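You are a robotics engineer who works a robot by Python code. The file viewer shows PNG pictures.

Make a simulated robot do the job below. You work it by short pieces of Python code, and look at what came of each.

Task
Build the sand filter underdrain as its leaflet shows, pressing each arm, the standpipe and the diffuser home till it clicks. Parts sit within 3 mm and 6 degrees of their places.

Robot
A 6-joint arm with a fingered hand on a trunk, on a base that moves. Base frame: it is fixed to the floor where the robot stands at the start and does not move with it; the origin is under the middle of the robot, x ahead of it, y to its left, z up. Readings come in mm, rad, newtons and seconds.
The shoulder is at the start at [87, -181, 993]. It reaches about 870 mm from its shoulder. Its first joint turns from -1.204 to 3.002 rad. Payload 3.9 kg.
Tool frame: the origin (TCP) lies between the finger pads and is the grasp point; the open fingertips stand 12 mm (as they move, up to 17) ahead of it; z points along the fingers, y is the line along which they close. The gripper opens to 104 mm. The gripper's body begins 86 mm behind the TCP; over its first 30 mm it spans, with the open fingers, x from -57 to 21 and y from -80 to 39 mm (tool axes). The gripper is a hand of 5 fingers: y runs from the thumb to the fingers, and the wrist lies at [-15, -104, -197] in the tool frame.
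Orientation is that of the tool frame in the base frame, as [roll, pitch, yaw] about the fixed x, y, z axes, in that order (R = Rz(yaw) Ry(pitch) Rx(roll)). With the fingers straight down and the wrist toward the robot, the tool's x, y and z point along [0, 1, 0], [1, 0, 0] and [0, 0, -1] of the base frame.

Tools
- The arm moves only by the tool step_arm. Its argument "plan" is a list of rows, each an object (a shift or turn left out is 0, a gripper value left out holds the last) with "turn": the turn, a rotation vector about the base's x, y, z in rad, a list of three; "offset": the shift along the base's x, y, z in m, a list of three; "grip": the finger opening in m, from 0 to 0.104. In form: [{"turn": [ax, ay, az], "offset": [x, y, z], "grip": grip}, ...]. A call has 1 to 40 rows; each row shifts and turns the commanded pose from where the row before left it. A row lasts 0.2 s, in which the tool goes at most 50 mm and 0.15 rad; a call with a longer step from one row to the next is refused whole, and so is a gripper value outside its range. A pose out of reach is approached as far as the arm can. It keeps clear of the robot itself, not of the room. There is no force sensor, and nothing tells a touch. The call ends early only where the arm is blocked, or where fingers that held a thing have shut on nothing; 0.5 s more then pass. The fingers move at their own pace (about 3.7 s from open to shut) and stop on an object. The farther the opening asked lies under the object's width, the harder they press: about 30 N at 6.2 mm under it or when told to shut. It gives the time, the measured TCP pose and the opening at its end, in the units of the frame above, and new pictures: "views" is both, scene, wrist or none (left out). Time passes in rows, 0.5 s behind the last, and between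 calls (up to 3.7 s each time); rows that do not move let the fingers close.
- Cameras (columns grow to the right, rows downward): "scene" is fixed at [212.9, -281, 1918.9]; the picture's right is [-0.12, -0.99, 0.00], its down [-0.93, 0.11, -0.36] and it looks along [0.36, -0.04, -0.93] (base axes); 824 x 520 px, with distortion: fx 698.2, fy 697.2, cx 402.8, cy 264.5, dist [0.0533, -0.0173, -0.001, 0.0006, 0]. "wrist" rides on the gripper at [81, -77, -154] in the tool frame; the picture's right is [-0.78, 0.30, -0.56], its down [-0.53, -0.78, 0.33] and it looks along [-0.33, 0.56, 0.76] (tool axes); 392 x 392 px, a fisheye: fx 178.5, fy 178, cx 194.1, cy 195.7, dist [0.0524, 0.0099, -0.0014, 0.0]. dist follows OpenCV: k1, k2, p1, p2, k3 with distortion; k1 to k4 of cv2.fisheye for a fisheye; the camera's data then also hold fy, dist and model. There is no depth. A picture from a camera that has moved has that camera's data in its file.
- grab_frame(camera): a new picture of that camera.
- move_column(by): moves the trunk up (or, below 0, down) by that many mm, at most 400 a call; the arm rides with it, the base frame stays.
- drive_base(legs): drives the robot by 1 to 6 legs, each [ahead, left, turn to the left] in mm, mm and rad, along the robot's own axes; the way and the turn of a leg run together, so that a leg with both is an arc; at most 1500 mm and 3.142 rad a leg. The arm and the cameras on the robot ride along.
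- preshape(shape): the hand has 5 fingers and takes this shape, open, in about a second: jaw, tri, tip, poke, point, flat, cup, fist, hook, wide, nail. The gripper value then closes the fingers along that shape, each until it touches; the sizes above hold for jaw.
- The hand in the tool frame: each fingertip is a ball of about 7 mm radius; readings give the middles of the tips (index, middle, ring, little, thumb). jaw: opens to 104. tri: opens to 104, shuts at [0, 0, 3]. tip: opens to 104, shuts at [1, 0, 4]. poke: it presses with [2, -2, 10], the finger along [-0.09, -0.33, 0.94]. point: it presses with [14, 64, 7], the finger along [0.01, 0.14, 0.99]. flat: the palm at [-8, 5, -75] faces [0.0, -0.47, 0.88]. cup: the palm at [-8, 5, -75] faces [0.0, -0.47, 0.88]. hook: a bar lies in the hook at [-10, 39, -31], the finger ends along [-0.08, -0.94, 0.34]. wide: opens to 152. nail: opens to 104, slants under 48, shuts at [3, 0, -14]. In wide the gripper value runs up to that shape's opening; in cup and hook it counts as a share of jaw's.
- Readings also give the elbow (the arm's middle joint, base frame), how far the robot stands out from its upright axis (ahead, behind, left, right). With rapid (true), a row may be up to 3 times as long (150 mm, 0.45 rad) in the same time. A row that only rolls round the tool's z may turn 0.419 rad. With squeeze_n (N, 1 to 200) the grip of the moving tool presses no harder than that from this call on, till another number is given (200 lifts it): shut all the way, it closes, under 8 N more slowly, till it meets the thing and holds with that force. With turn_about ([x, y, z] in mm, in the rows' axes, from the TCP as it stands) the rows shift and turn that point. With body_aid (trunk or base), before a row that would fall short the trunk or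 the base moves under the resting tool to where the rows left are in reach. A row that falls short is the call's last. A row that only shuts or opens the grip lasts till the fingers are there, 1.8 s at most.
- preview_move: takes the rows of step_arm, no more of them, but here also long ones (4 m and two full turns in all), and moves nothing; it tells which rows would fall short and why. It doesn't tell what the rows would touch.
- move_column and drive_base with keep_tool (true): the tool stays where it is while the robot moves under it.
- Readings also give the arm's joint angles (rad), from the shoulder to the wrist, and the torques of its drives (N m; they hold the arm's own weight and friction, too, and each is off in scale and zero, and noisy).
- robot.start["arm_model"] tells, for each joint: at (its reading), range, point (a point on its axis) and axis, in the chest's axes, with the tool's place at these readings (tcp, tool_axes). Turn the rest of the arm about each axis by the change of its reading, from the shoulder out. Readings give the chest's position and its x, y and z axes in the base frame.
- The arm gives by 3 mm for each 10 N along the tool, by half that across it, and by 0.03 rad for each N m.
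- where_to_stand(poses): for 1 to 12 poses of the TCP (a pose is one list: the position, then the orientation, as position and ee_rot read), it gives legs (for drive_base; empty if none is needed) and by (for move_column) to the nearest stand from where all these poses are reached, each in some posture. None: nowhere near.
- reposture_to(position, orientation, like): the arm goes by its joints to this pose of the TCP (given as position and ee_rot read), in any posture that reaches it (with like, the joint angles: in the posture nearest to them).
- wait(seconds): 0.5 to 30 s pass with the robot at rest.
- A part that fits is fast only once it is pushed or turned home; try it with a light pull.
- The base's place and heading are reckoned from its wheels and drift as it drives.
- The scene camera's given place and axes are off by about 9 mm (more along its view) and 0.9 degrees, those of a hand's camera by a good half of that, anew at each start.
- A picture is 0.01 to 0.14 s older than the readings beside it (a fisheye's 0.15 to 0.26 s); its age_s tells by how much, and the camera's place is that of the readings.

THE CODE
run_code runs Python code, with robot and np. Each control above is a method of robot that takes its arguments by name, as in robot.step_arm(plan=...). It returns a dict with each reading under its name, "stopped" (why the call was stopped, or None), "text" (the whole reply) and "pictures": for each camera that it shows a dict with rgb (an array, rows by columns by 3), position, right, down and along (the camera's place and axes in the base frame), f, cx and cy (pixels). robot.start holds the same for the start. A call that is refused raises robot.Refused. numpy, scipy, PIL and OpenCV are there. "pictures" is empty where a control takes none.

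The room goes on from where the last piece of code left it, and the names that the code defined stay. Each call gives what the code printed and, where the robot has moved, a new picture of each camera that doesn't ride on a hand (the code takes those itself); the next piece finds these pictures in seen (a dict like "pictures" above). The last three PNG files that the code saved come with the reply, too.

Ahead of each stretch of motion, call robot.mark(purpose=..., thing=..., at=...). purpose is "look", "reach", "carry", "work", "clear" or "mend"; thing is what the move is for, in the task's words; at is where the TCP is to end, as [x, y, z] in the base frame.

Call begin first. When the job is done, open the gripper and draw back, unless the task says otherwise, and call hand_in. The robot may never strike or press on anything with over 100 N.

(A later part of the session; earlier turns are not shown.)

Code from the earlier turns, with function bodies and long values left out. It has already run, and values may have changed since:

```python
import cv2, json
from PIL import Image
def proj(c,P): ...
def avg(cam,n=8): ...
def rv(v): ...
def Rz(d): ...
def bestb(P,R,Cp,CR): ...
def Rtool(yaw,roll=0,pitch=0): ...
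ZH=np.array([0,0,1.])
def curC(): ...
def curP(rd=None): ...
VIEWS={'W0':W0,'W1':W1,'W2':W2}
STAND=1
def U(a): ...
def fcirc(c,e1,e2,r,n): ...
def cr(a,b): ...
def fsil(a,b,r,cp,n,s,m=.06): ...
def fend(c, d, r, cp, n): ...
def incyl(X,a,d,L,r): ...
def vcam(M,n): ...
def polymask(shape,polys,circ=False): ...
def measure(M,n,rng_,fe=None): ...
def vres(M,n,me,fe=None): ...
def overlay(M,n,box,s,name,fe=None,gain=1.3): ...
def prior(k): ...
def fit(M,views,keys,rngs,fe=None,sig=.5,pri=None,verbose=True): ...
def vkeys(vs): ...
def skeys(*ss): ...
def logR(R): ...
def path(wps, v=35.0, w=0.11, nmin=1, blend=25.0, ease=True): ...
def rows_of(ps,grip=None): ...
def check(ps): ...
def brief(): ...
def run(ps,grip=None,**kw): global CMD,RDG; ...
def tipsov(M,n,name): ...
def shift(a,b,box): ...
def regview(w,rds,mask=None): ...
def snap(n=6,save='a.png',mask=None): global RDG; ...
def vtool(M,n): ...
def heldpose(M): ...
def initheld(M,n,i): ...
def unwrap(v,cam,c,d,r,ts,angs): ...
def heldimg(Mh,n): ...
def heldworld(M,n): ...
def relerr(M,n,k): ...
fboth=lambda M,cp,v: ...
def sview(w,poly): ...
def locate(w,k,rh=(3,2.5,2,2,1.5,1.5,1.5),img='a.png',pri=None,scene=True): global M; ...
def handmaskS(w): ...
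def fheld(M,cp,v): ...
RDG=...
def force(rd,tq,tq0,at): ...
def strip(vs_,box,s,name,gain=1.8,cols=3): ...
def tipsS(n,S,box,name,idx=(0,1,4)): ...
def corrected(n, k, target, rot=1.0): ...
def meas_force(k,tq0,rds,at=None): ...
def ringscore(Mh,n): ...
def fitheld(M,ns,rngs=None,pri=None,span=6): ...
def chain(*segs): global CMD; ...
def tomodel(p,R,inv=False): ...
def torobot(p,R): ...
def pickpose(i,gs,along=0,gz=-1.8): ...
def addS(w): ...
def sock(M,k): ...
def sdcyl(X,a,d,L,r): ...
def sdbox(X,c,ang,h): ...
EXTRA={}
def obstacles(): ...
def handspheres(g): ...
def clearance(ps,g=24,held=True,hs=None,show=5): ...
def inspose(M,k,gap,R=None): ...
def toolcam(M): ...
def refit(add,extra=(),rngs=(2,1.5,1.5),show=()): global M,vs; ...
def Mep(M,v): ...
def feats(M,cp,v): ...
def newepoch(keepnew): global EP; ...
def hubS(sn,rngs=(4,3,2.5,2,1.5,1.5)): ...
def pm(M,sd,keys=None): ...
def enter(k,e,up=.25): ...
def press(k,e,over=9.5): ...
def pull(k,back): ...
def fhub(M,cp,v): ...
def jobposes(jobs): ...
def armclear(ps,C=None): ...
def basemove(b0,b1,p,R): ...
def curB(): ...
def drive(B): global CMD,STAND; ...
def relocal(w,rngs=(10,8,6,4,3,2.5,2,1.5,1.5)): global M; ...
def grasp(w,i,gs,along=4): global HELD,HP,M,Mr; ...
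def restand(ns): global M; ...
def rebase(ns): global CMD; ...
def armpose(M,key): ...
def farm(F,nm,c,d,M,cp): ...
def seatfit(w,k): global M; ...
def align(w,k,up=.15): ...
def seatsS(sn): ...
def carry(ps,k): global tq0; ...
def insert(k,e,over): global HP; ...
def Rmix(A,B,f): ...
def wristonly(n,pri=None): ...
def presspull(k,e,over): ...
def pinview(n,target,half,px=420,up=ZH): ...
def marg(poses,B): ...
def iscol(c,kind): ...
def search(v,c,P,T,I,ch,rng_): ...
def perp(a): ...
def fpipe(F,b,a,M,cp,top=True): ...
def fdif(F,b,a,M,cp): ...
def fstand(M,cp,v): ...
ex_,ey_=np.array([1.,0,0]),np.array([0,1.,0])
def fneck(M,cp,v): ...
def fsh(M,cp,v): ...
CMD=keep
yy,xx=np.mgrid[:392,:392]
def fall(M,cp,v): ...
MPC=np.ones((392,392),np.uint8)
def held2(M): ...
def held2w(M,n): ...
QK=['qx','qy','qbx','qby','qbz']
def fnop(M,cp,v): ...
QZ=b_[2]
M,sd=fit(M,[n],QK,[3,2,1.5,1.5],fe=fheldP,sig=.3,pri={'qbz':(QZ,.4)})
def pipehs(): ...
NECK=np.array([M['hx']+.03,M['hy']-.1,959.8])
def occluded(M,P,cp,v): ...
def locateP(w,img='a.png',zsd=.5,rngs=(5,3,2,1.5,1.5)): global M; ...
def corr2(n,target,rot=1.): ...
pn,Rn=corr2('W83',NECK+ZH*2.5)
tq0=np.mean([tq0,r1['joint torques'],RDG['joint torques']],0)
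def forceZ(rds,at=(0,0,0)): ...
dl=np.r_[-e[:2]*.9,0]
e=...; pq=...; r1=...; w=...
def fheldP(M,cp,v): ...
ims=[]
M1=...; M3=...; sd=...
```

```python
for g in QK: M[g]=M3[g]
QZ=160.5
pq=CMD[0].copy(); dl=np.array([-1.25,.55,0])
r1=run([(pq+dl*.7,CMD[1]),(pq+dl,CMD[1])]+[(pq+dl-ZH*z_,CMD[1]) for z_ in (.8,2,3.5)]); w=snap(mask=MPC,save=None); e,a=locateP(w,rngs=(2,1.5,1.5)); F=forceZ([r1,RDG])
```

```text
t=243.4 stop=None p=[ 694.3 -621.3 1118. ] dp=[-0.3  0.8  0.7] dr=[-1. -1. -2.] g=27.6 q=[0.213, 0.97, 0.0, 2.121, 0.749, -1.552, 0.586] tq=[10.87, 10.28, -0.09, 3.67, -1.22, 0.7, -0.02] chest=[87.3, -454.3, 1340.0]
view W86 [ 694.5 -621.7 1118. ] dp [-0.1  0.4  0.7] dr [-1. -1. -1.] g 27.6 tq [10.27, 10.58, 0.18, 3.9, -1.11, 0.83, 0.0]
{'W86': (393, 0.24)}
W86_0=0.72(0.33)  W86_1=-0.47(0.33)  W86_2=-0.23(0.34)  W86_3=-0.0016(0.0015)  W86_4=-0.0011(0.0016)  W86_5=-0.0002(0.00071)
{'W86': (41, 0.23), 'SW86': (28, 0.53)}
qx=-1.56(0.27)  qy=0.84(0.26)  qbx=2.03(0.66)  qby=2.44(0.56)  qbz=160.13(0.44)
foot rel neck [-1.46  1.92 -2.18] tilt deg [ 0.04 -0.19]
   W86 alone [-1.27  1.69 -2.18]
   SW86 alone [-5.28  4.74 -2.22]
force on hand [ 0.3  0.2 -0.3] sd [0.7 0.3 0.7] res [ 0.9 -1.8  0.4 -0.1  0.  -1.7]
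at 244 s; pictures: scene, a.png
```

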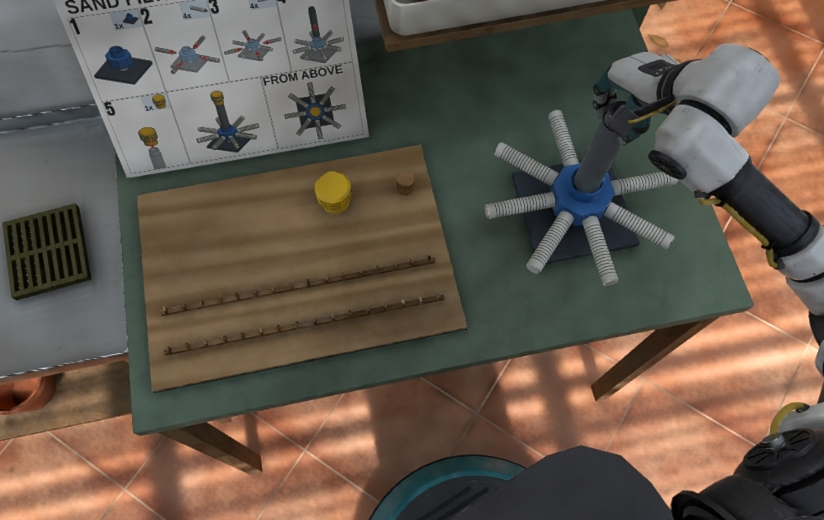

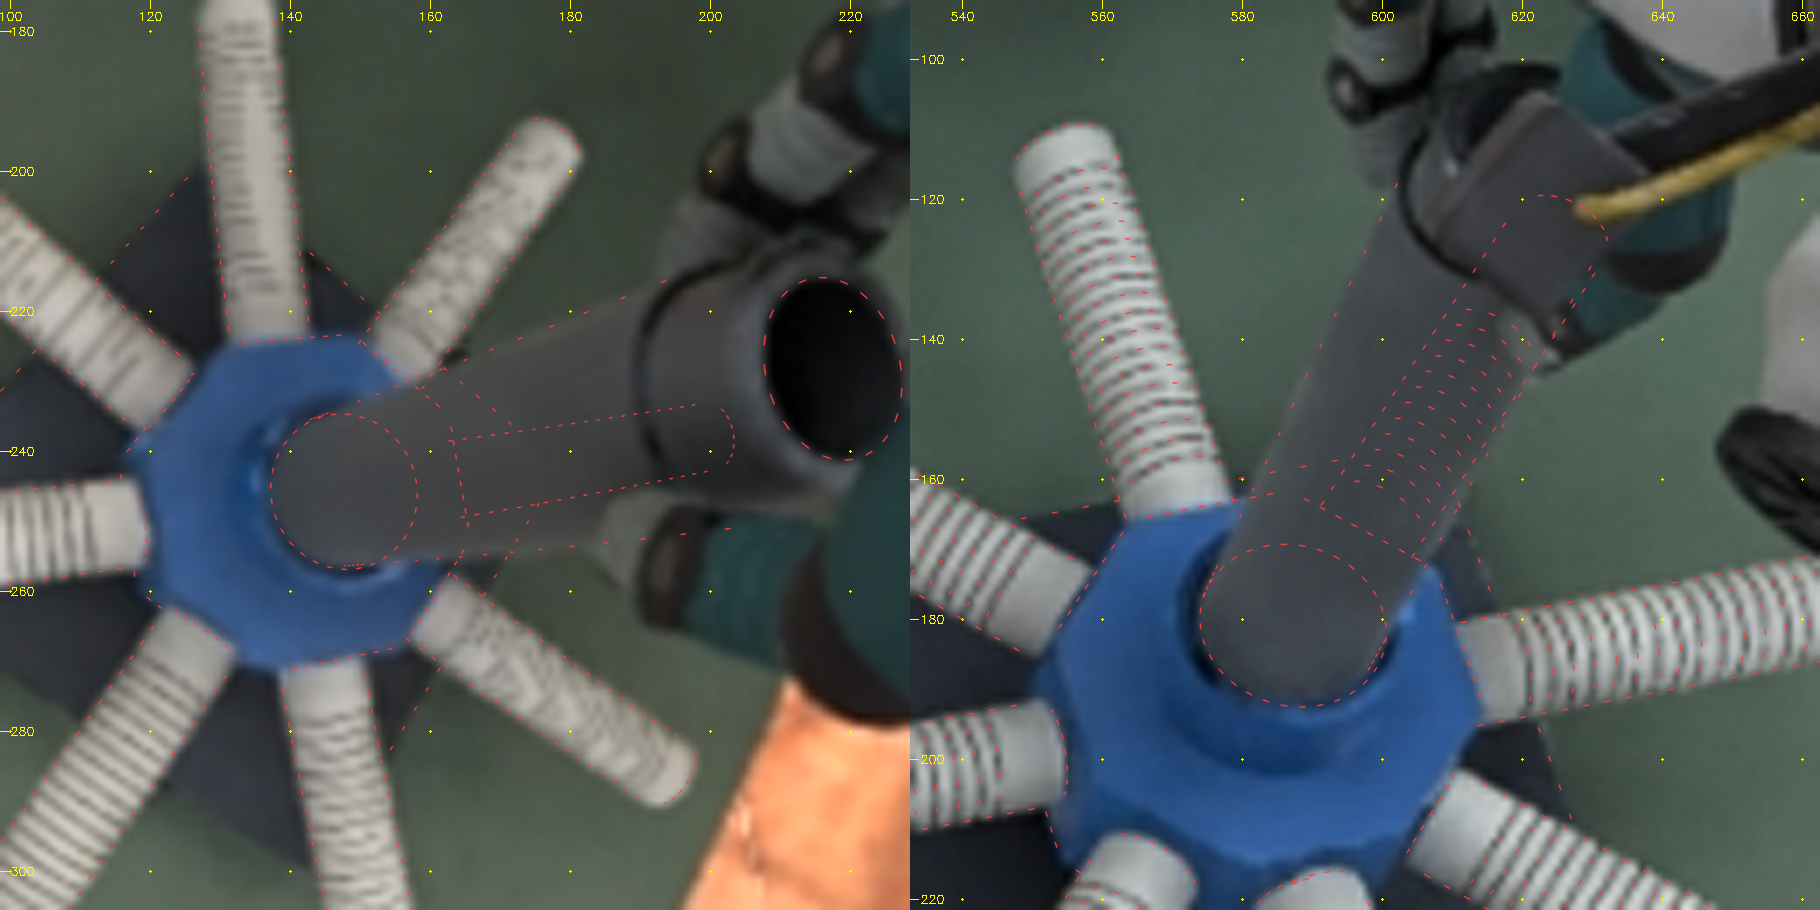

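```python
def seatpose(M):
    b=np.array([NECK[0],NECK[1],M['fz']]); a=np.array([M['tx_']/190,M['ty_']/190,1.]); return b,a/np.linalg.norm(a)
def fseatP(M,cp,v):
    b,a=seatpose(M); F={}
    for q in (1,-1): F[f'P{q}']=('col:gray',fsil(b+a*26,b+a*165,M['PR'],cp,24,q,m=.02))
    if not v.get('capped'):
        F['Pi']=('k',fcirc(b+a*M['PL'],*perp(a),M['Pi'],28))
        P,T,I,V=fcirc(b+a*(M['PL']-M['PS']),*perp(a),18.5,48); vv=cp-P; vv[:,2]=0; F['Ph']=('ring',(P,T,I,(I*vv).sum(1)/np.linalg.norm(vv,axis=1)<-.3))
    return F
def seatP(w,img='a.png'):
    global M
    n=w['name']; b,a=held2w(M,n); w['cyl']=[(b-a*2,a,M['PL']+4,M['PR']+3)]
    M,sd=fit(M,[n],vkeys([n]),[4,3,2,1.5,1.5],fe=fhub,pri={f'{n}_{i}':(0,.8 if i<3 else .002) for i in range(6)},verbose=False); w['cyl']=[]
    sn=sview(w,[(0,0),(1,1),(0,1)]); VIEWS[sn]['mask']=handmaskS(w)
    def fe(M,cp,v): return {k_:f for k_,f in fheldP(M,cp,v).items() if k_ in('Pi','P1','P-1')}
    M1,sd=fit(M,[n],QK,[6,4,3,2,1.5,1.5],fe=fe,sig=.3,pri={'qx':(-1.8,.15),'qy':(1.2,.15),'qbx':(None,1),'qby':(None,1),'qbz':(None,10)},verbose=False); pm(M1,sd)
    b,a=held2w(M1,n); print('foot z by hand',b[2].round(2),'TCP',vtool(M,n)[0]-np.r_[NECK[:2],0]); M['qbz']=M1['qbz']
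    M.update(fz=b[2],tx_=(b+a*190-NECK)[0],ty_=(b+a*190-NECK)[1])
    if img:
        ims=[]
        for nn in (n,sn):
            u,v_=proj(vcam(M,nn),b+a*115).astype(int); overlay(M,nn,(u-65,v_-65,u+65,v_+65),7,'t.bmp',fe=fseatP); ims.append(np.array(Image.open('t.bmp')))
        Image.fromarray(np.hstack(ims)).save(img)
    return b[2]
M.update(qx=-1.8,qy=1.2,qbx=.5,qby=3.3)
pq=CMD[0].copy(); D=21.1; over=6
r1=run([(pq-ZH*x,CMD[1]) for x in (3,9,15,D,D+over*.4,D+over*.75,D+over)]); w=snap(mask=MPC,save=None); z_=seatP(w); F=forceZ([r1,RDG]); print(RDG['fingertips'])
```

```text
t=245.7 stop=None p=[ 695.2 -621.4 1096.9] dp=[0.6 0.7 6.7] dr=[  0. -12.  -3.] g=29.5 q=[0.161, 0.946, 0.0, 2.112, 0.695, -1.501, 0.579] tq=[4.69, 6.79, 0.19, 2.75, 0.8, -0.5, -0.08] chest=[86.8, -455.7, 1342.9]
view W87 [ 695.4 -621.6 1096.9] dp [0.7 0.4 6.7] dr [ -0. -12.  -3.] g 29.5 tq [4.31, 7.07, 0.07, 2.6, 0.74, -0.42, -0.05]
qx=-1.67(0.12)  qy=1.29(0.12)  qbx=0.50(0.66)  qby=2.46(0.64)  qbz=159.97(0.35)
foot z by hand 937.26 TCP [  -2.833    2.59  1097.207]
force on hand [ 4.6 -1.6 10.4] sd [0.7 0.3 0.7] res [-0.2 -2.1  1.3 -0.3  0.6 -2.8]
[[7.8, 22.4, 3.6], [-8.4, 23.7, 2.5], [-25.3, -3.8, -65.3], [-37.1, -6.5, -69.5], [1.3, -23.3, 2.7]]
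at 246 s; pictures: scene, a.png
```

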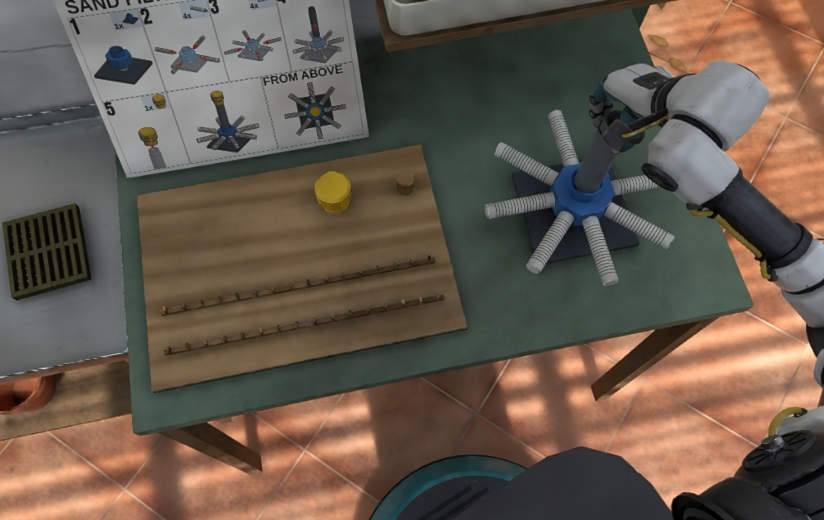

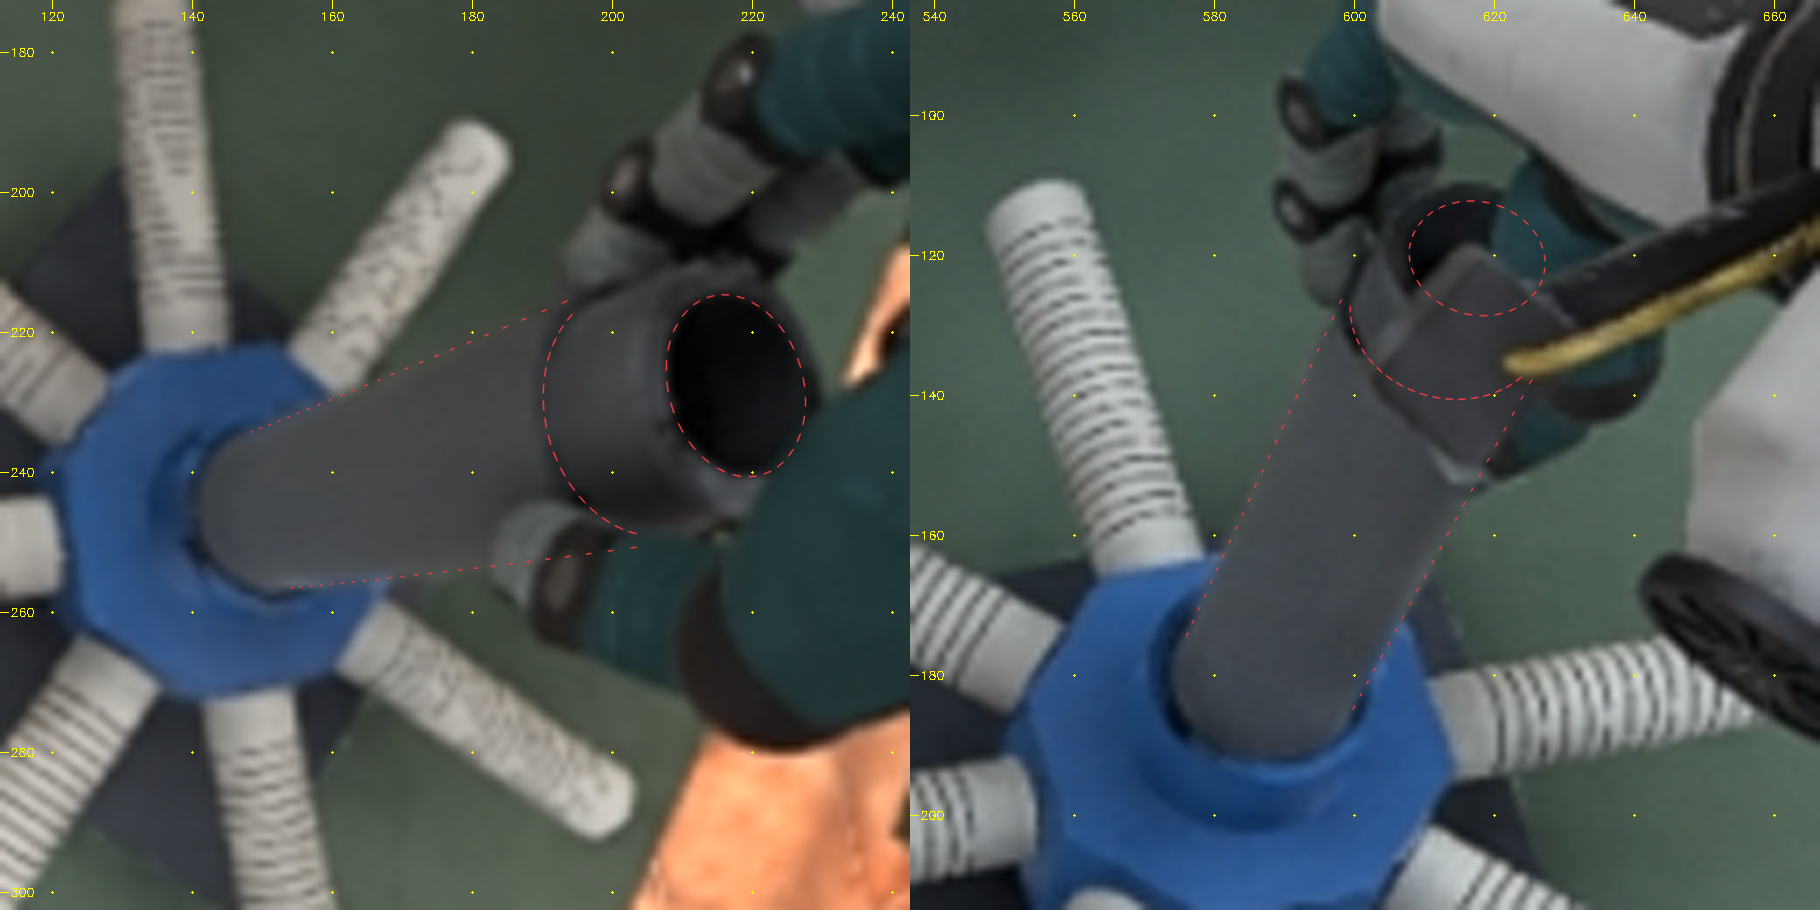

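```python
pq=CMD[0].copy(); ptop=pq+ZH*6.2
r1=run([(pq+np.array([2,-.7,-3.5])*f,CMD[1]) for f in (.5,1)]); w=snap(mask=MPC,save=None); z1=seatP(w,img=None); F=forceZ([r1,RDG])
pq=CMD[0].copy(); pt=ptop+np.array([-.6,.3,3.8])
robot.mark(purpose='work',thing='standpipe',at=pt.round().tolist())
r1=run([(pq+(pt-pq)*f,CMD[1]) for f in (.25,.55,.8,1)]); w=snap(mask=MPC,save=None); z2=seatP(w); F=forceZ([r1,RDG])
```

```text
t=246.8 stop=None p=[ 696.1 -622.9 1096.9] dp=[-0.5 -0.1 10.2] dr=[ -0. -15.  -3.] g=29.5 q=[0.164, 0.939, 0.0, 2.1, 0.693, -1.494, 0.569] tq=[2.94, 6.21, 0.05, 0.24, 0.83, -0.56, -0.2] chest=[83.6, -454.8, 1339.6]
view W88 [ 696.  -623.  1096.7] dp [-0.6 -0.3 10. ] dr [ -1. -14.  -3.] g 29.6 tq [2.68, 5.96, -0.06, 0.22, 0.91, -0.52, -0.16]
qx=-1.85(0.12)  qy=1.10(0.12)  qbx=0.39(0.63)  qby=1.59(0.6)  qbz=159.01(0.31)
foot z by hand 937.39 TCP [  -1.654    1.741 1096.366]
force on hand [-0.4 -1.1 17.6] sd [0.7 0.3 0.7] res [ 0.8 -1.5  1.   0.5  1.  -4.9]
t=248.3 stop=None p=[ 694.8 -622.9 1097.3] dp=[ 0.8 -1.1 -2.9] dr=[-1. -0. -4.] g=29.5 q=[0.173, 0.942, 0.0, 2.11, 0.705, -1.522, 0.576] tq=[11.11, 9.99, 0.11, 5.49, -0.59, 1.12, 0.13] chest=[89.5, -456.8, 1341.2]
view W89 [ 695.4 -622.9 1097.5] dp [ 1.4 -1.1 -2.7] dr [-2. -1. -4.] g 29.5 tq [10.78, 9.5, 0.28, 5.98, -0.67, 1.18, 0.12]
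qx=-1.72(0.12)  qy=1.23(0.12)  qbx=1.21(0.65)  qby=4.38(0.57)  qbz=159.88(0.32)
foot z by hand 937.93 TCP [  -2.297    1.634 1097.845]
force on hand [ 3.1 -2.9 -3.2] sd [0.7 0.3 0.7] res [-0.3 -2.1  1.1 -0.5  0.2 -1.6]
at 249 s; pictures: scene, a.png
```

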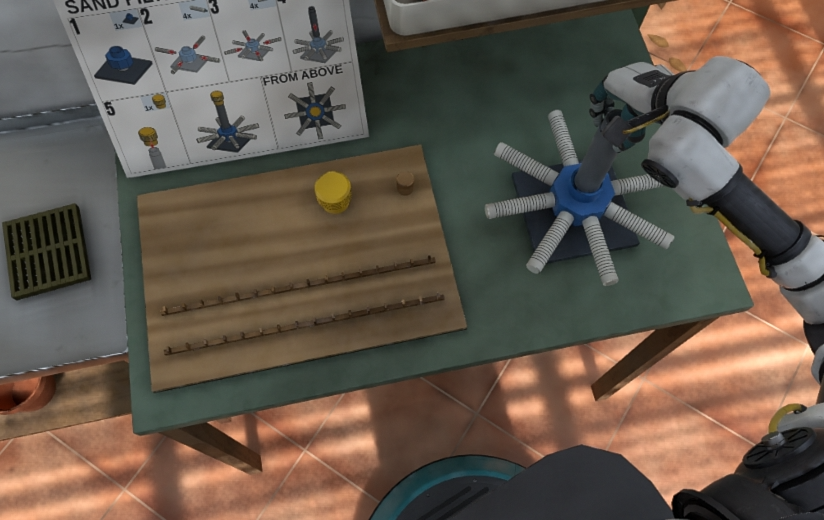

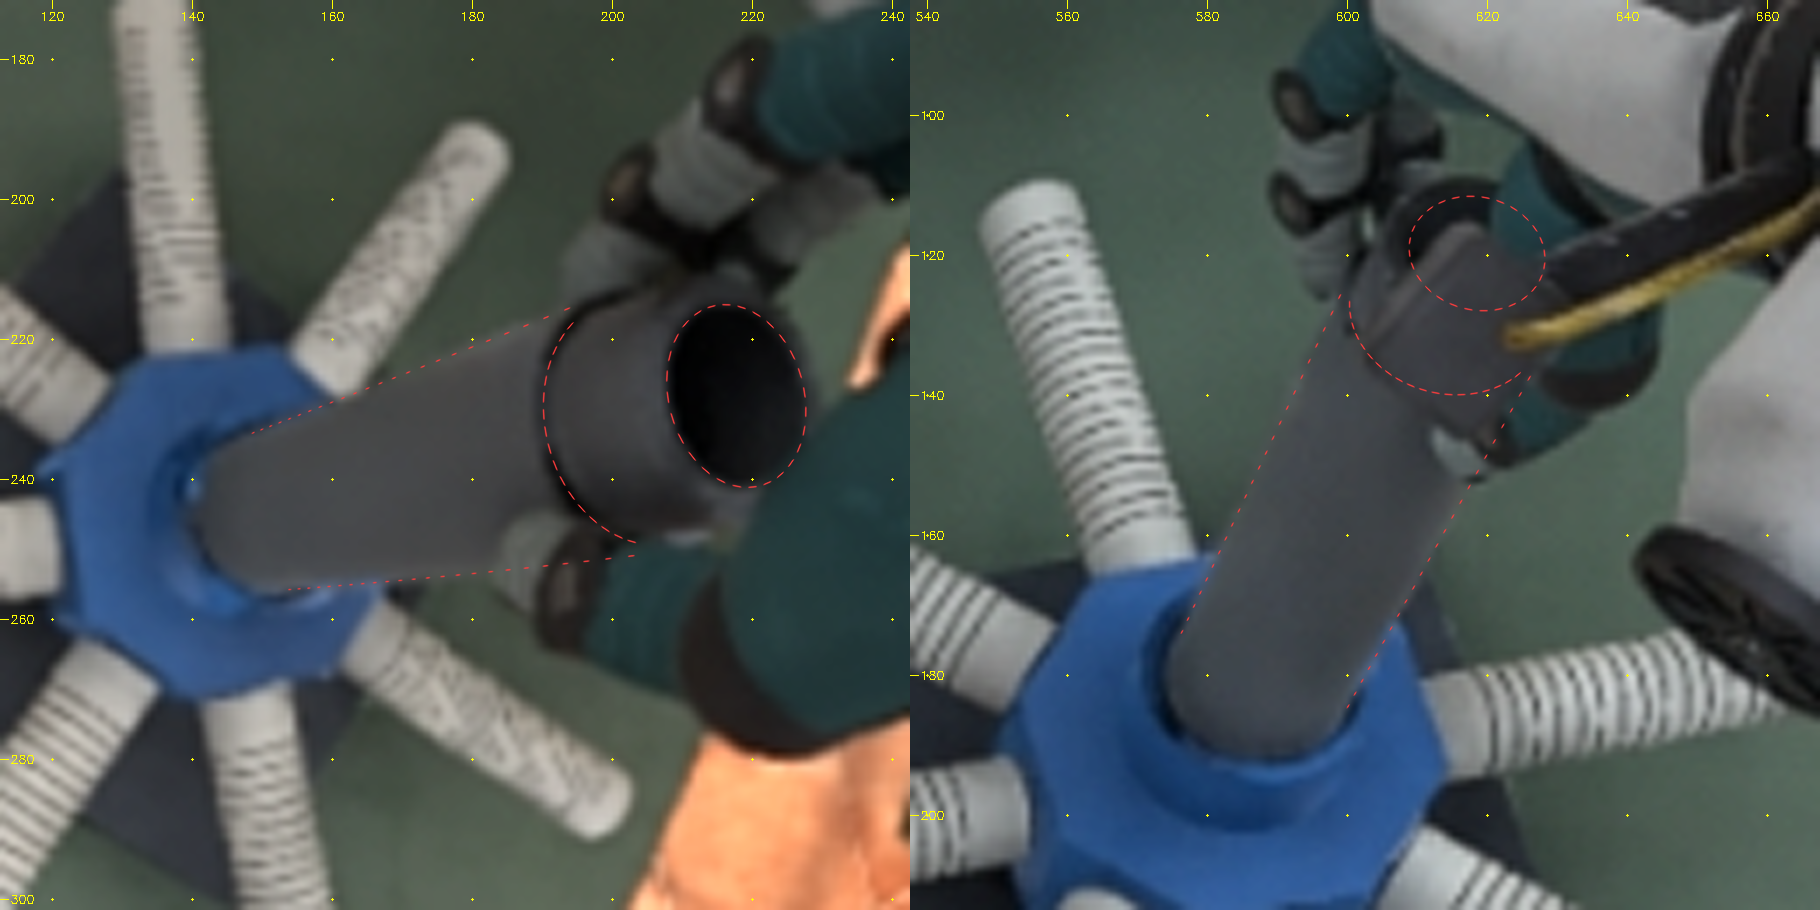

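```python
pq=CMD[0].copy()
r1=run([(pq+np.array([1.5,-1.4,2.6])*f,CMD[1]) for f in (.5,1)]); w=snap(mask=MPC,save=None); z3=seatP(w,img=None); F=forceZ([r1,RDG])
```

```text
t=249.5 stop=None p=[ 695.2 -624.3 1099.2] dp=[-0.3 -1.1 -3.6] dr=[-1.  5. -8.] g=29.3 q=[0.176, 0.946, 0.0, 2.112, 0.712, -1.529, 0.579] tq=[14.15, 11.82, 0.13, 7.22, -1.53, 1.48, 0.17] chest=[90.2, -455.9, 1341.1]
view W90 [ 695.3 -623.8 1099.1] dp [-0.2 -0.7 -3.7] dr [-2.  4. -7.] g 29.2 tq [14.28, 11.96, 0.03, 7.48, -1.65, 1.97, 0.17]
qx=-1.71(0.12)  qy=1.23(0.12)  qbx=1.60(0.65)  qby=4.29(0.59)  qbz=161.07(0.35)
foot z by hand 937.8 TCP [  -2.357    1.623 1098.923]
force on hand [  3.3  -2.2 -11.4] sd [0.7 0.3 0.7] res [-0.8 -1.9  1.1 -0.7  0.1 -0.8]
at 250 s; pictures: scene
```

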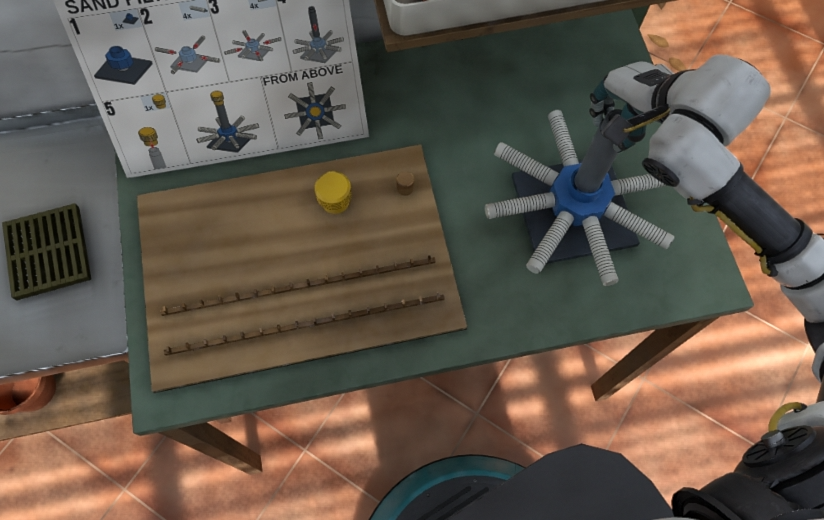

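```python
def fpeg(M,cp,v):
    c=np.array([M['sx'],M['sy'],0]); return {'g0':('k',fend(c+M['bz']*ZH,-ZH,11.5,cp,24)),'g1':('k',fcirc(c+(M['bz']+20)*ZH,ex_,ey_,11.5,24))}
overlay(M,'SW90',(385,165,425,205),16,'a.png',fe=fpeg)
EXTRA['seatedpipe']=lambda X:sdcyl(X,np.array([NECK[0],NECK[1],937.]),ZH,192,20)
EXTRA['peg']=lambda X:sdcyl(X,np.array([M['sx'],M['sy'],866.]),ZH,25,12)
rel=(CMD[0]+np.array([.3,-.3,-4.3]),CMD[1])
pg,Rg=torobot(np.array([M['dx'],M['dy'],907.]),Rtool(40)); pg=pg-Rg[:,1]*.3; print(pg)
keep=CMD; CMD=list(rel)
ps=chain(([(rel[0]+ZH*44,rel[1])],dict(v=17,nmin=3)),([(rel[0]+np.array([4,25,58.]),Rmix(rel[1],Rg,.03)),(rel[0]+np.array([18,80,48.]),Rmix(rel[1],Rg,.2)),(pg+np.array([0,-22,70.]),Rmix(rel[1],Rg,.97)),(pg+ZH*38,Rg)],dict(blend=18)))
print(len(ps)); clearance(ps[:8],g=57,held=False); clearance(ps+[(pg,Rg)],g=76,held=False); armclear(ps); t=check(ps+[(pg,Rg)])
CMD=keep
```

```text
[ 755.008 -229.872  907.   ]
19
  hand-seatedpipe:  [ 6  6  6  7 11 15 27 48]
  hand-dif:  [99 99 99 99 99 99 99 99 99 99 99 99 99 99 88 66 49 27 17  5]
  hand-seatedpipe:  [ 9 15 15 16 18 20 29 48 67 87 99 99 99 99 99 99 99 99 99 99]
  hand-table:  [99 99 99 99 99 99 99 99 99 99 99 99 99 99 99 99 99 76 62 24]
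margins [0.4  0.39 0.38 0.38 0.3  0.16 0.12 0.14 0.18 0.23 0.29 0.36 0.35 0.31 0.26 0.23 0.2  0.18 0.17 0.18]
every row is in reach
fingertips at the last pose, as now bent (base frame): [[765.0, -209.0, 908.0], [779.0, -222.0, 907.0], [767.0, -252.0, 976.0], [773.0, -262.0, 981.0], [736.0, -244.0, 908.0]]
at 250 s; pictures: scene, a.png
```

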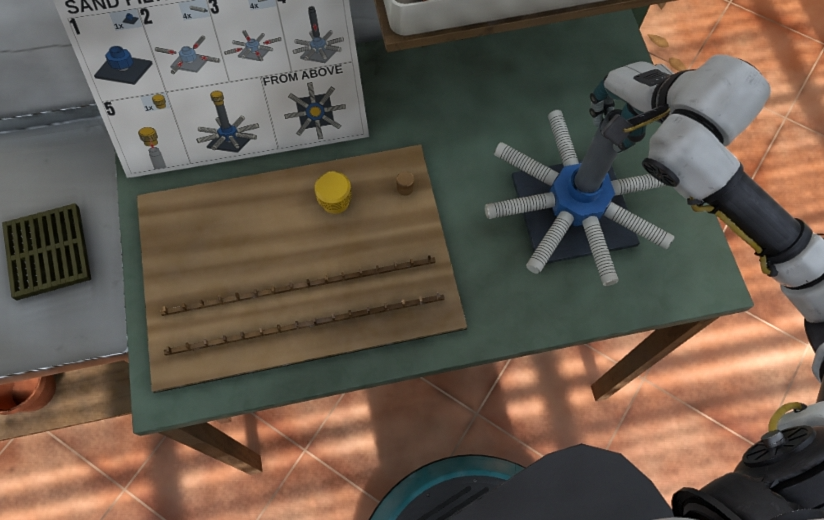

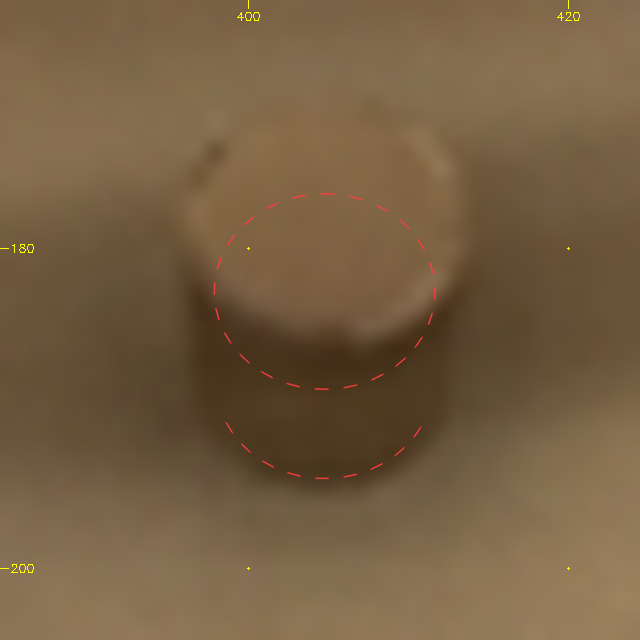

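```python
EXTRA['peg']=lambda X:sdcyl(X,np.array([M['sx'],M['sy'],866.]),ZH,38,15)
fb=lambda M,cp,v:{k_:f for k_,f in feats(M,cp,v).items() if k_[0]=='b' or k_=='df'}
for sn in ('SW79','SW90'):
    M1,sd=fit(M,[sn],['bx','by','ba','dx','dy'],[3,2,1.5],fe=fb); pm(M1,sd)
robot.mark(purpose='clear',thing='standpipe',at=(rel[0]+ZH*44).round().tolist())
run([rel]*2,grip=[None,60])
robot.mark(purpose='reach',thing='diffuser',at=pg.round().tolist())
run(ps,grip=[76]+[None]*(len(ps)-1))
MDO=np.ones((392,392),np.uint8)
cv2.fillPoly(MDO,[np.array([(194,186),(215,164),(248,160),(275,162),(340,215),(392,225),(392,392),(330,392),(303,335),(275,285),(268,270),(232,294),(205,291),(178,285),(174,265),(186,260),(208,261),(220,232),(236,210),(212,211),(194,200)],np.int32)],0)
MDO[np.hypot(xx-194,yy-196)>208]=0
w=snap(mask=MDO,save=None); n=w['name']; w['cyl']=[(np.r_[NECK[:2],937.],ZH,192,22)]
M,sd=fit(M,[n],vkeys([n]),[5,4,3,2,1.5],fe=fnop); pm(M,sd); sn=addS(w); VIEWS[sn]['cyl']=w['cyl']; hubS(sn); Mh=seatsS(sn)
pv,Rv=torobot(*vtool(M,n)); print(pv-w['cmd'][0],logR(Rv@Rg.T),RDG['fingertips'])
overlay(M,n,(0,0,392,392),3,'b.png')
```

```text
{'SW79': (179, 0.17)}
bx=654.18(0.11)  by=-155.49(0.096)  ba=5.84(0.036)  dx=751.98(0.33)  dy=-225.75(0.29)
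{'SW90': (183, 0.18)}
bx=654.17(0.1)  by=-155.50(0.096)  ba=5.84(0.034)  dx=752.07(0.33)  dy=-225.84(0.29)
t=251.6 stop=None p=[ 697.  -623.2 1099.1] dp=[1.2 0.3 0.6] dr=[-3.  1. -4.] g=59.3 q=[0.178, 0.946, 0.0, 2.103, 0.714, -1.52, 0.572] tq=[9.48, 10.15, 0.1, 3.92, -0.98, 0.68, 0.03] chest=[88.4, -455.9, 1341.1]
t=256.6 stop=None p=[ 755.9 -228.8  946.5] dp=[0.9 1.1 1.5] dr=[-5.  7. -1.] g=74.8 q=[0.808, -0.225, 0.0, 0.885, -0.08, -1.068, -0.127] tq=[18.95, -2.82, 0.06, 7.24, -0.55, 0.81, -0.02] chest=[88.3, -451.4, 1341.1]
view W91 [ 755.8 -229.   946.4] dp [0.8 0.8 1.4] dr [-4.  7. -1.] g 74.8 tq [19.41, -2.98, -0.06, 7.35, -0.66, 0.78, 0.02]
{'W91': (109, 0.17)}
W91_0=0.04(0.25)  W91_1=-0.36(0.29)  W91_2=-0.40(0.17)  W91_3=-0.0005(0.00086)  W91_4=0.0002(0.0013)  W91_5=0.0007(0.00081)
{'SW91': (880, 0.13)}
hub by scene [0.05, -0.05, 0.0]
{'SW91': (883, 0.12)}
hx=697.42(0.038)  hy=-621.52(0.037)  ha=5.4953(0.017)  k0d=1.67(0.062)  k2d=1.46(0.064)  k-2d=1.83(0.06)  k4d=1.32(0.072)  k-3d=1.60(0.062)  k-1d=1.73(0.062)  k1d=1.65(0.058)  k3d=1.58(20)
[0.842 0.467 1.046] [-0.005  0.007 -0.   ] [[9.3, 44.9, 4.2], [-8.6, 45.1, 4.7], [-24.8, -8.1, -54.6], [-36.6, -8.4, -62.2], [0.2, -46.5, 2.7]]
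at 257 s; pictures: scene, b.png
```

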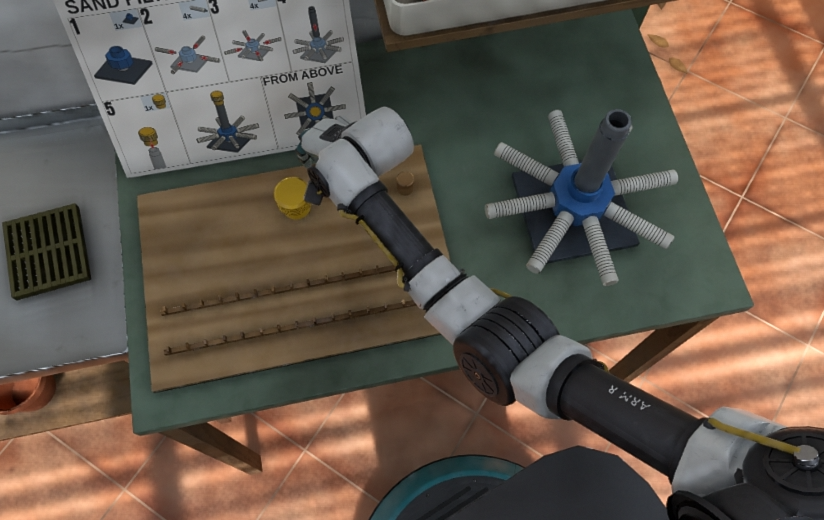

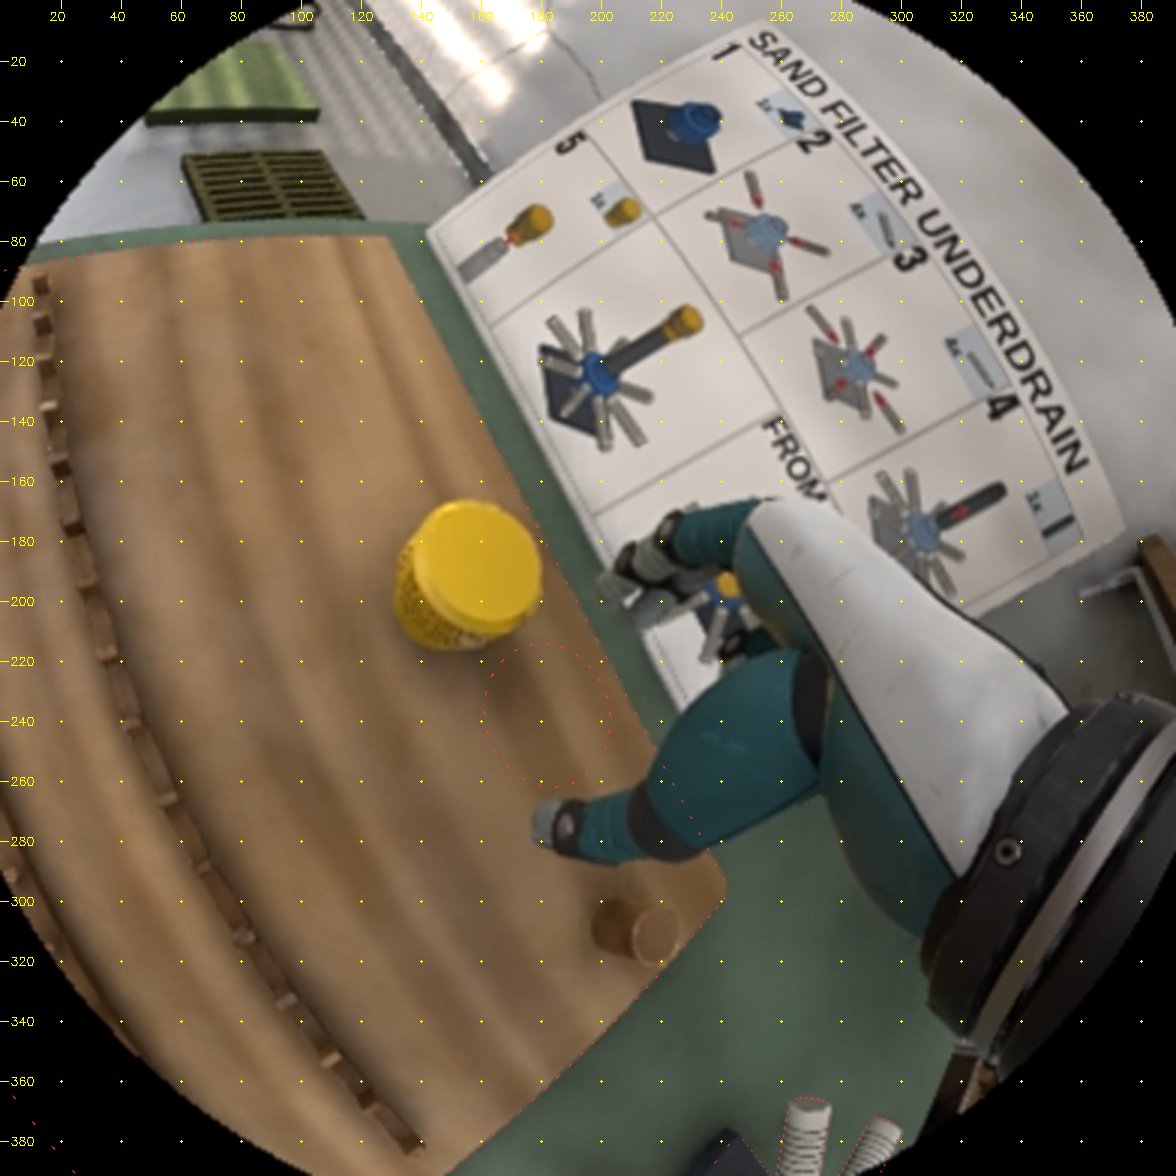

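```python
def fdstand(M,cp,v): return fdif({},np.array([M['dx'],M['dy'],M['bz']]),ZH,M,cp)
cw=vcam(M,n); best=min(((np.linalg.norm(proj(cw,[x_,y_,918.5])-[159,189]),x_,y_) for x_ in range(720,790) for y_ in range(-190,-130))); print(best)
old=(M['dx'],M['dy']); M['dx'],M['dy']=float(best[1]),float(best[2]); w['dif']=False; VIEWS[sn]['dif']=False
M,sd=fit(M,[n,sn],['dx','dy'],[4,3,2,1.5,1.5],fe=fdstand,sig=.3); pm(M,sd); print('moved',M['dx']-old[0],M['dy']-old[1])
w2=avg('wrist',6); print('change since',np.abs(w2['rgbf']-w['rgbf'])[160:225,125:190].mean())
overlay(M,n,(115,150,205,240),8,'a.png',fe=fdstand)
# seated standpipe from the free scene view
VIEWS[sn]['cyl']=[]; M.update(tx_=0.,ty_=0.,fz=937.6)
M1,sd=fit(M,[sn],['tx_','ty_','fz'],[2,2,1.5,1.5],fe=fseatP,sig=.3,pri={'fz':(937.6,.4)}); pm(M1,sd)
M2,sd=fit(M,[sn],['fz'],[2,2,1.5,1.5],fe=fseatP,sig=.3); pm(M2,sd)
overlay(M1,sn,(550,95,660,205),8,'b.png',fe=fseatP)
dS=np.abs(VIEWS[sn]['rgbf']-VIEWS['SW90']['rgbf']).mean(2); Image.fromarray(np.clip(dS*5,0,255).astype(np.uint8)).save('c.png')
```

```text
(np.float64(0.4623985488143981), 746, -161)
{'W91': (57, 0.3), 'SW91': (39, 0.25)}
dx=748.35(0.08)  dy=-159.81(0.076)
moved -3.5721124333477974 66.10342561562166
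change since 2.54017094017094
{'SW91': (74, 0.41)}
tx_=-0.08(0.27)  ty_=0.39(0.19)  fz=937.55(0.39)
{'SW91': (75, 0.42)}
fz=937.15(0.15)
at 257 s; pictures: a.png, b.png, c.png
```

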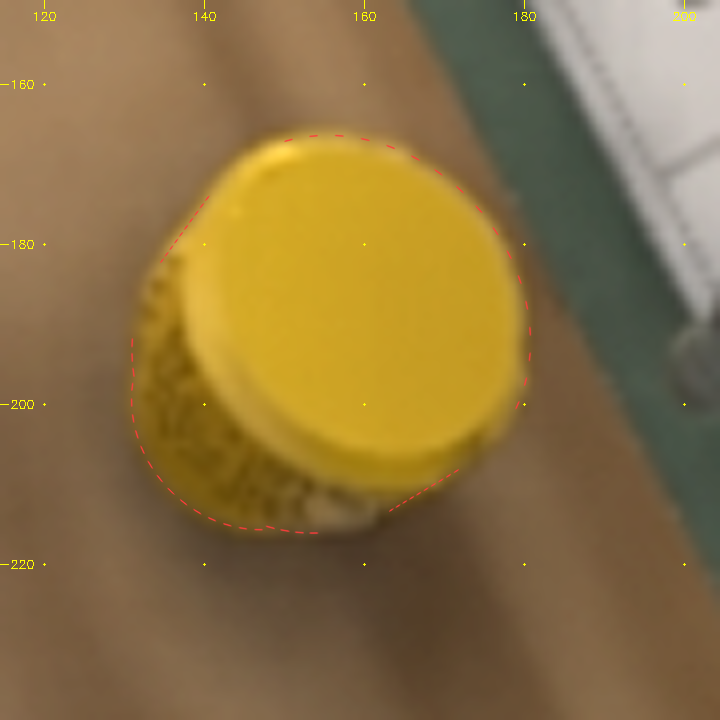

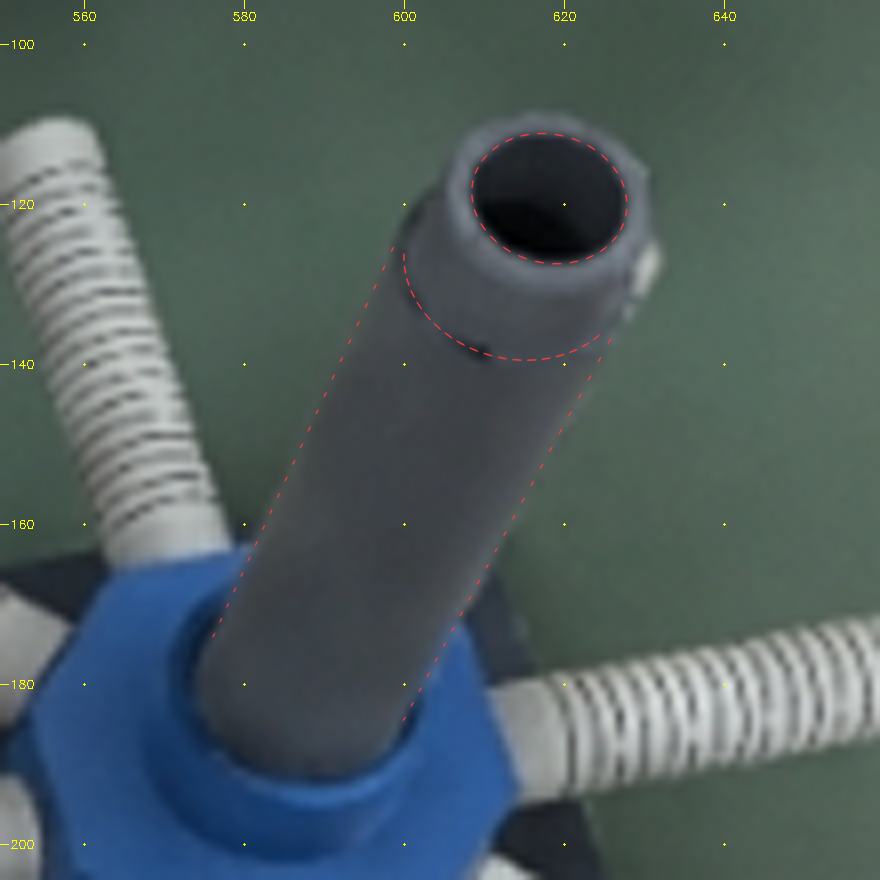

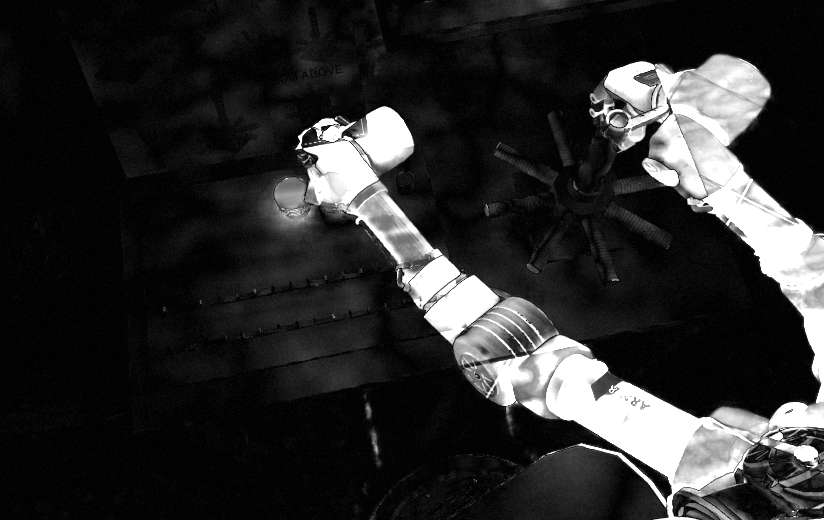

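```python
keep=(w['rgbf'],w.pop('colf')); w['rgbf']=w2['rgbf']; M1,sd=fit(M,[n],['dx','dy'],[2,1.5],fe=fdstand,sig=.3); pm(M1,sd); w['rgbf'],w['colf']=keep
for y_ in (15,25,35,40,45,55,65):
    P_=[torobot(np.array([M['dx'],M['dy'],z_]),Rtool(y_)) for z_ in (907.,945,960)]
    m,Q=bestb(np.array([p for p,R in P_]),np.array([R for p,R in P_]),*curC()); print(y_,m.round(2),Q[0].round(2))
```

```text
{'W91': (57, 0.24)}
dx=748.20(0.099)  dy=-159.67(0.089)
15 [-1.   -0.08  0.04] [ 1.05 -0.33  0.14 -0.64 -0.7   0.81]
25 [-1.    0.05  0.06] [ 1.12 -0.31  0.04 -0.49 -0.59  0.57]
35 [-1.    0.09  0.09] [ 1.06 -0.29  0.2  -0.27 -0.64  0.21]
40 [-1.   0.1  0.1] [ 1.11 -0.28  0.12 -0.16 -0.6   0.06]
45 [-1.    0.08  0.12] [ 1.2  -0.26 -0.03 -0.04 -0.54 -0.09]
55 [-1.   -0.14  0.08] [ 1.06 -0.24  0.31  0.11 -0.77 -0.39]
65 [-1. -1. -1.] [ 1.31 -0.2  -0.16  0.35 -0.6  -0.71]
at 257 s; pictures: none, as the robot has not moved
```

```python
b0=np.array(curB()); pt,_=torobot(np.array([M['dx'],M['dy'],946.]),np.eye(3)); pnow,Rnow=curP(w['rd'])
TOP=np.array([NECK[0],NECK[1]+.3,937.4+M['PL']]); print(TOP)
yw=np.arange(-15,61,7.5); print(yw)
for hd in (17,19,21,23,25,27):
    o_=Rz(hd-b0[2])@(pnow-[b0[0],b0[1],0]); B=(pt[0]-o_[0],pt[1]-o_[1],hd); Rp=Rz(hd-b0[2])@Rg
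    print(np.round(B),'gap',round(419-.091*B[1]-B[0]),marg([(pt-ZH*39,Rp)],B).round(2),marg([torobot(np.r_[TOP[:2],z_],Rtool(y_)) for y_ in yw for z_ in (1140,1195)],B).reshape(-1,2).min(1).round(2))
```

```text
[ 697.279 -621.188 1127.698]
[-15.   -7.5   0.    7.5  15.   22.5  30.   37.5  45.   52.5  60. ]
[  87. -279.   17.] gap 358 [0.19] [0.22 0.3  0.37 0.34 0.31 0.3  0.31 0.33 0.33 0.25 0.16]
[  91. -302.   19.] gap 355 [0.19] [0.21 0.31 0.29 0.21 0.17 0.16 0.17 0.21 0.26 0.31 0.24]
[  96. -325.   21.] gap 352 [0.19] [ 0.21  0.26  0.1  -1.   -1.   -1.   -1.   -0.45  0.1   0.18  0.25]
[ 102. -348.   23.] gap 348 [0.19] [ 0.22 -0.   -1.   -1.   -1.   -1.   -1.   -1.   -1.   -0.05  0.09]
[ 109. -370.   25.] gap 344 [0.19] [ 0.13 -1.   -1.   -1.   -1.   -1.   -1.   -1.   -1.   -1.   -1.  ]
[ 117. -393.   27.] gap 338 [0.19] [-1. -1. -1. -1. -1. -1. -1. -1. -1. -1. -1.]
at 257 s; pictures: none, as the robot has not moved
```

```python
hd=18; o_=Rz(hd-b0[2])@(pnow-[b0[0],b0[1],0]); B5=(pt[0]-o_[0],pt[1]-o_[1],hd); print(B5)
clearance([basemove(b0,b0+(np.array(B5)-b0)*f,*CMD) for f in np.linspace(.2,1,5)],g=76,held=False)
robot.mark(purpose='reach',thing='diffuser',at=(pt-ZH*39).round().tolist())
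drive(B5)
w=snap(mask=MDO,save=None); n=w['name']; w['dif']=False
pr_={f'st{STAND}_{i}':(None,10 if i<2 else .01) for i in range(3)}
M,sd=fit(M,[n],skeys(STAND),[8,6,4,3,2,1.5],fe=fnop,pri=pr_); pm(M,sd)
sn=addS(w); M1,sd=fit(M,[n,sn],['dx','dy'],[5,4,3,2,1.5],fe=fdstand,sig=.3); pm(M1,sd)
overlay(M,n,(0,0,392,392),3,'b.png',fe=lambda M,cp,v:{**fnop(M,cp,v),**fdstand(M,cp,v)})
```

```text
(np.float64(88.67941977398596), np.float64(-290.56182632728695), 18)
  hand-dif:  [14 12 12 13 14]
None (89.1, -294.7, np.float64(18.04817054662093))
t=259.0 stop=None p=[ 751.2 -163.7  945.4] dp=[-0.4  4.2  0.4] dr=[-3.  2. -5.] g=74.8 q=[0.801, -0.229, 0.0, 0.894, -0.086, -1.063, -0.127] tq=[19.16, -2.28, 0.11, 7.35, -0.62, 0.86, -0.05] chest=[63.4, -302.0, 1340.8]
view W92 [ 751.6 -165.1  946.3] dp [0.  2.7 1.3] dr [-1.  2. -4.] g 74.8 tq [19.41, -3.71, 0.06, 7.02, -0.72, 0.86, 0.0]
{'W92': (102, 0.24)}
st5_0=-0.77(0.21)  st5_1=3.57(0.21)  st5_2=0.0100(0.00068)
{'W92': (50, 0.4)}
dx=748.13(0.11)  dy=-160.07(0.1)
at 259 s; pictures: scene, b.png
```

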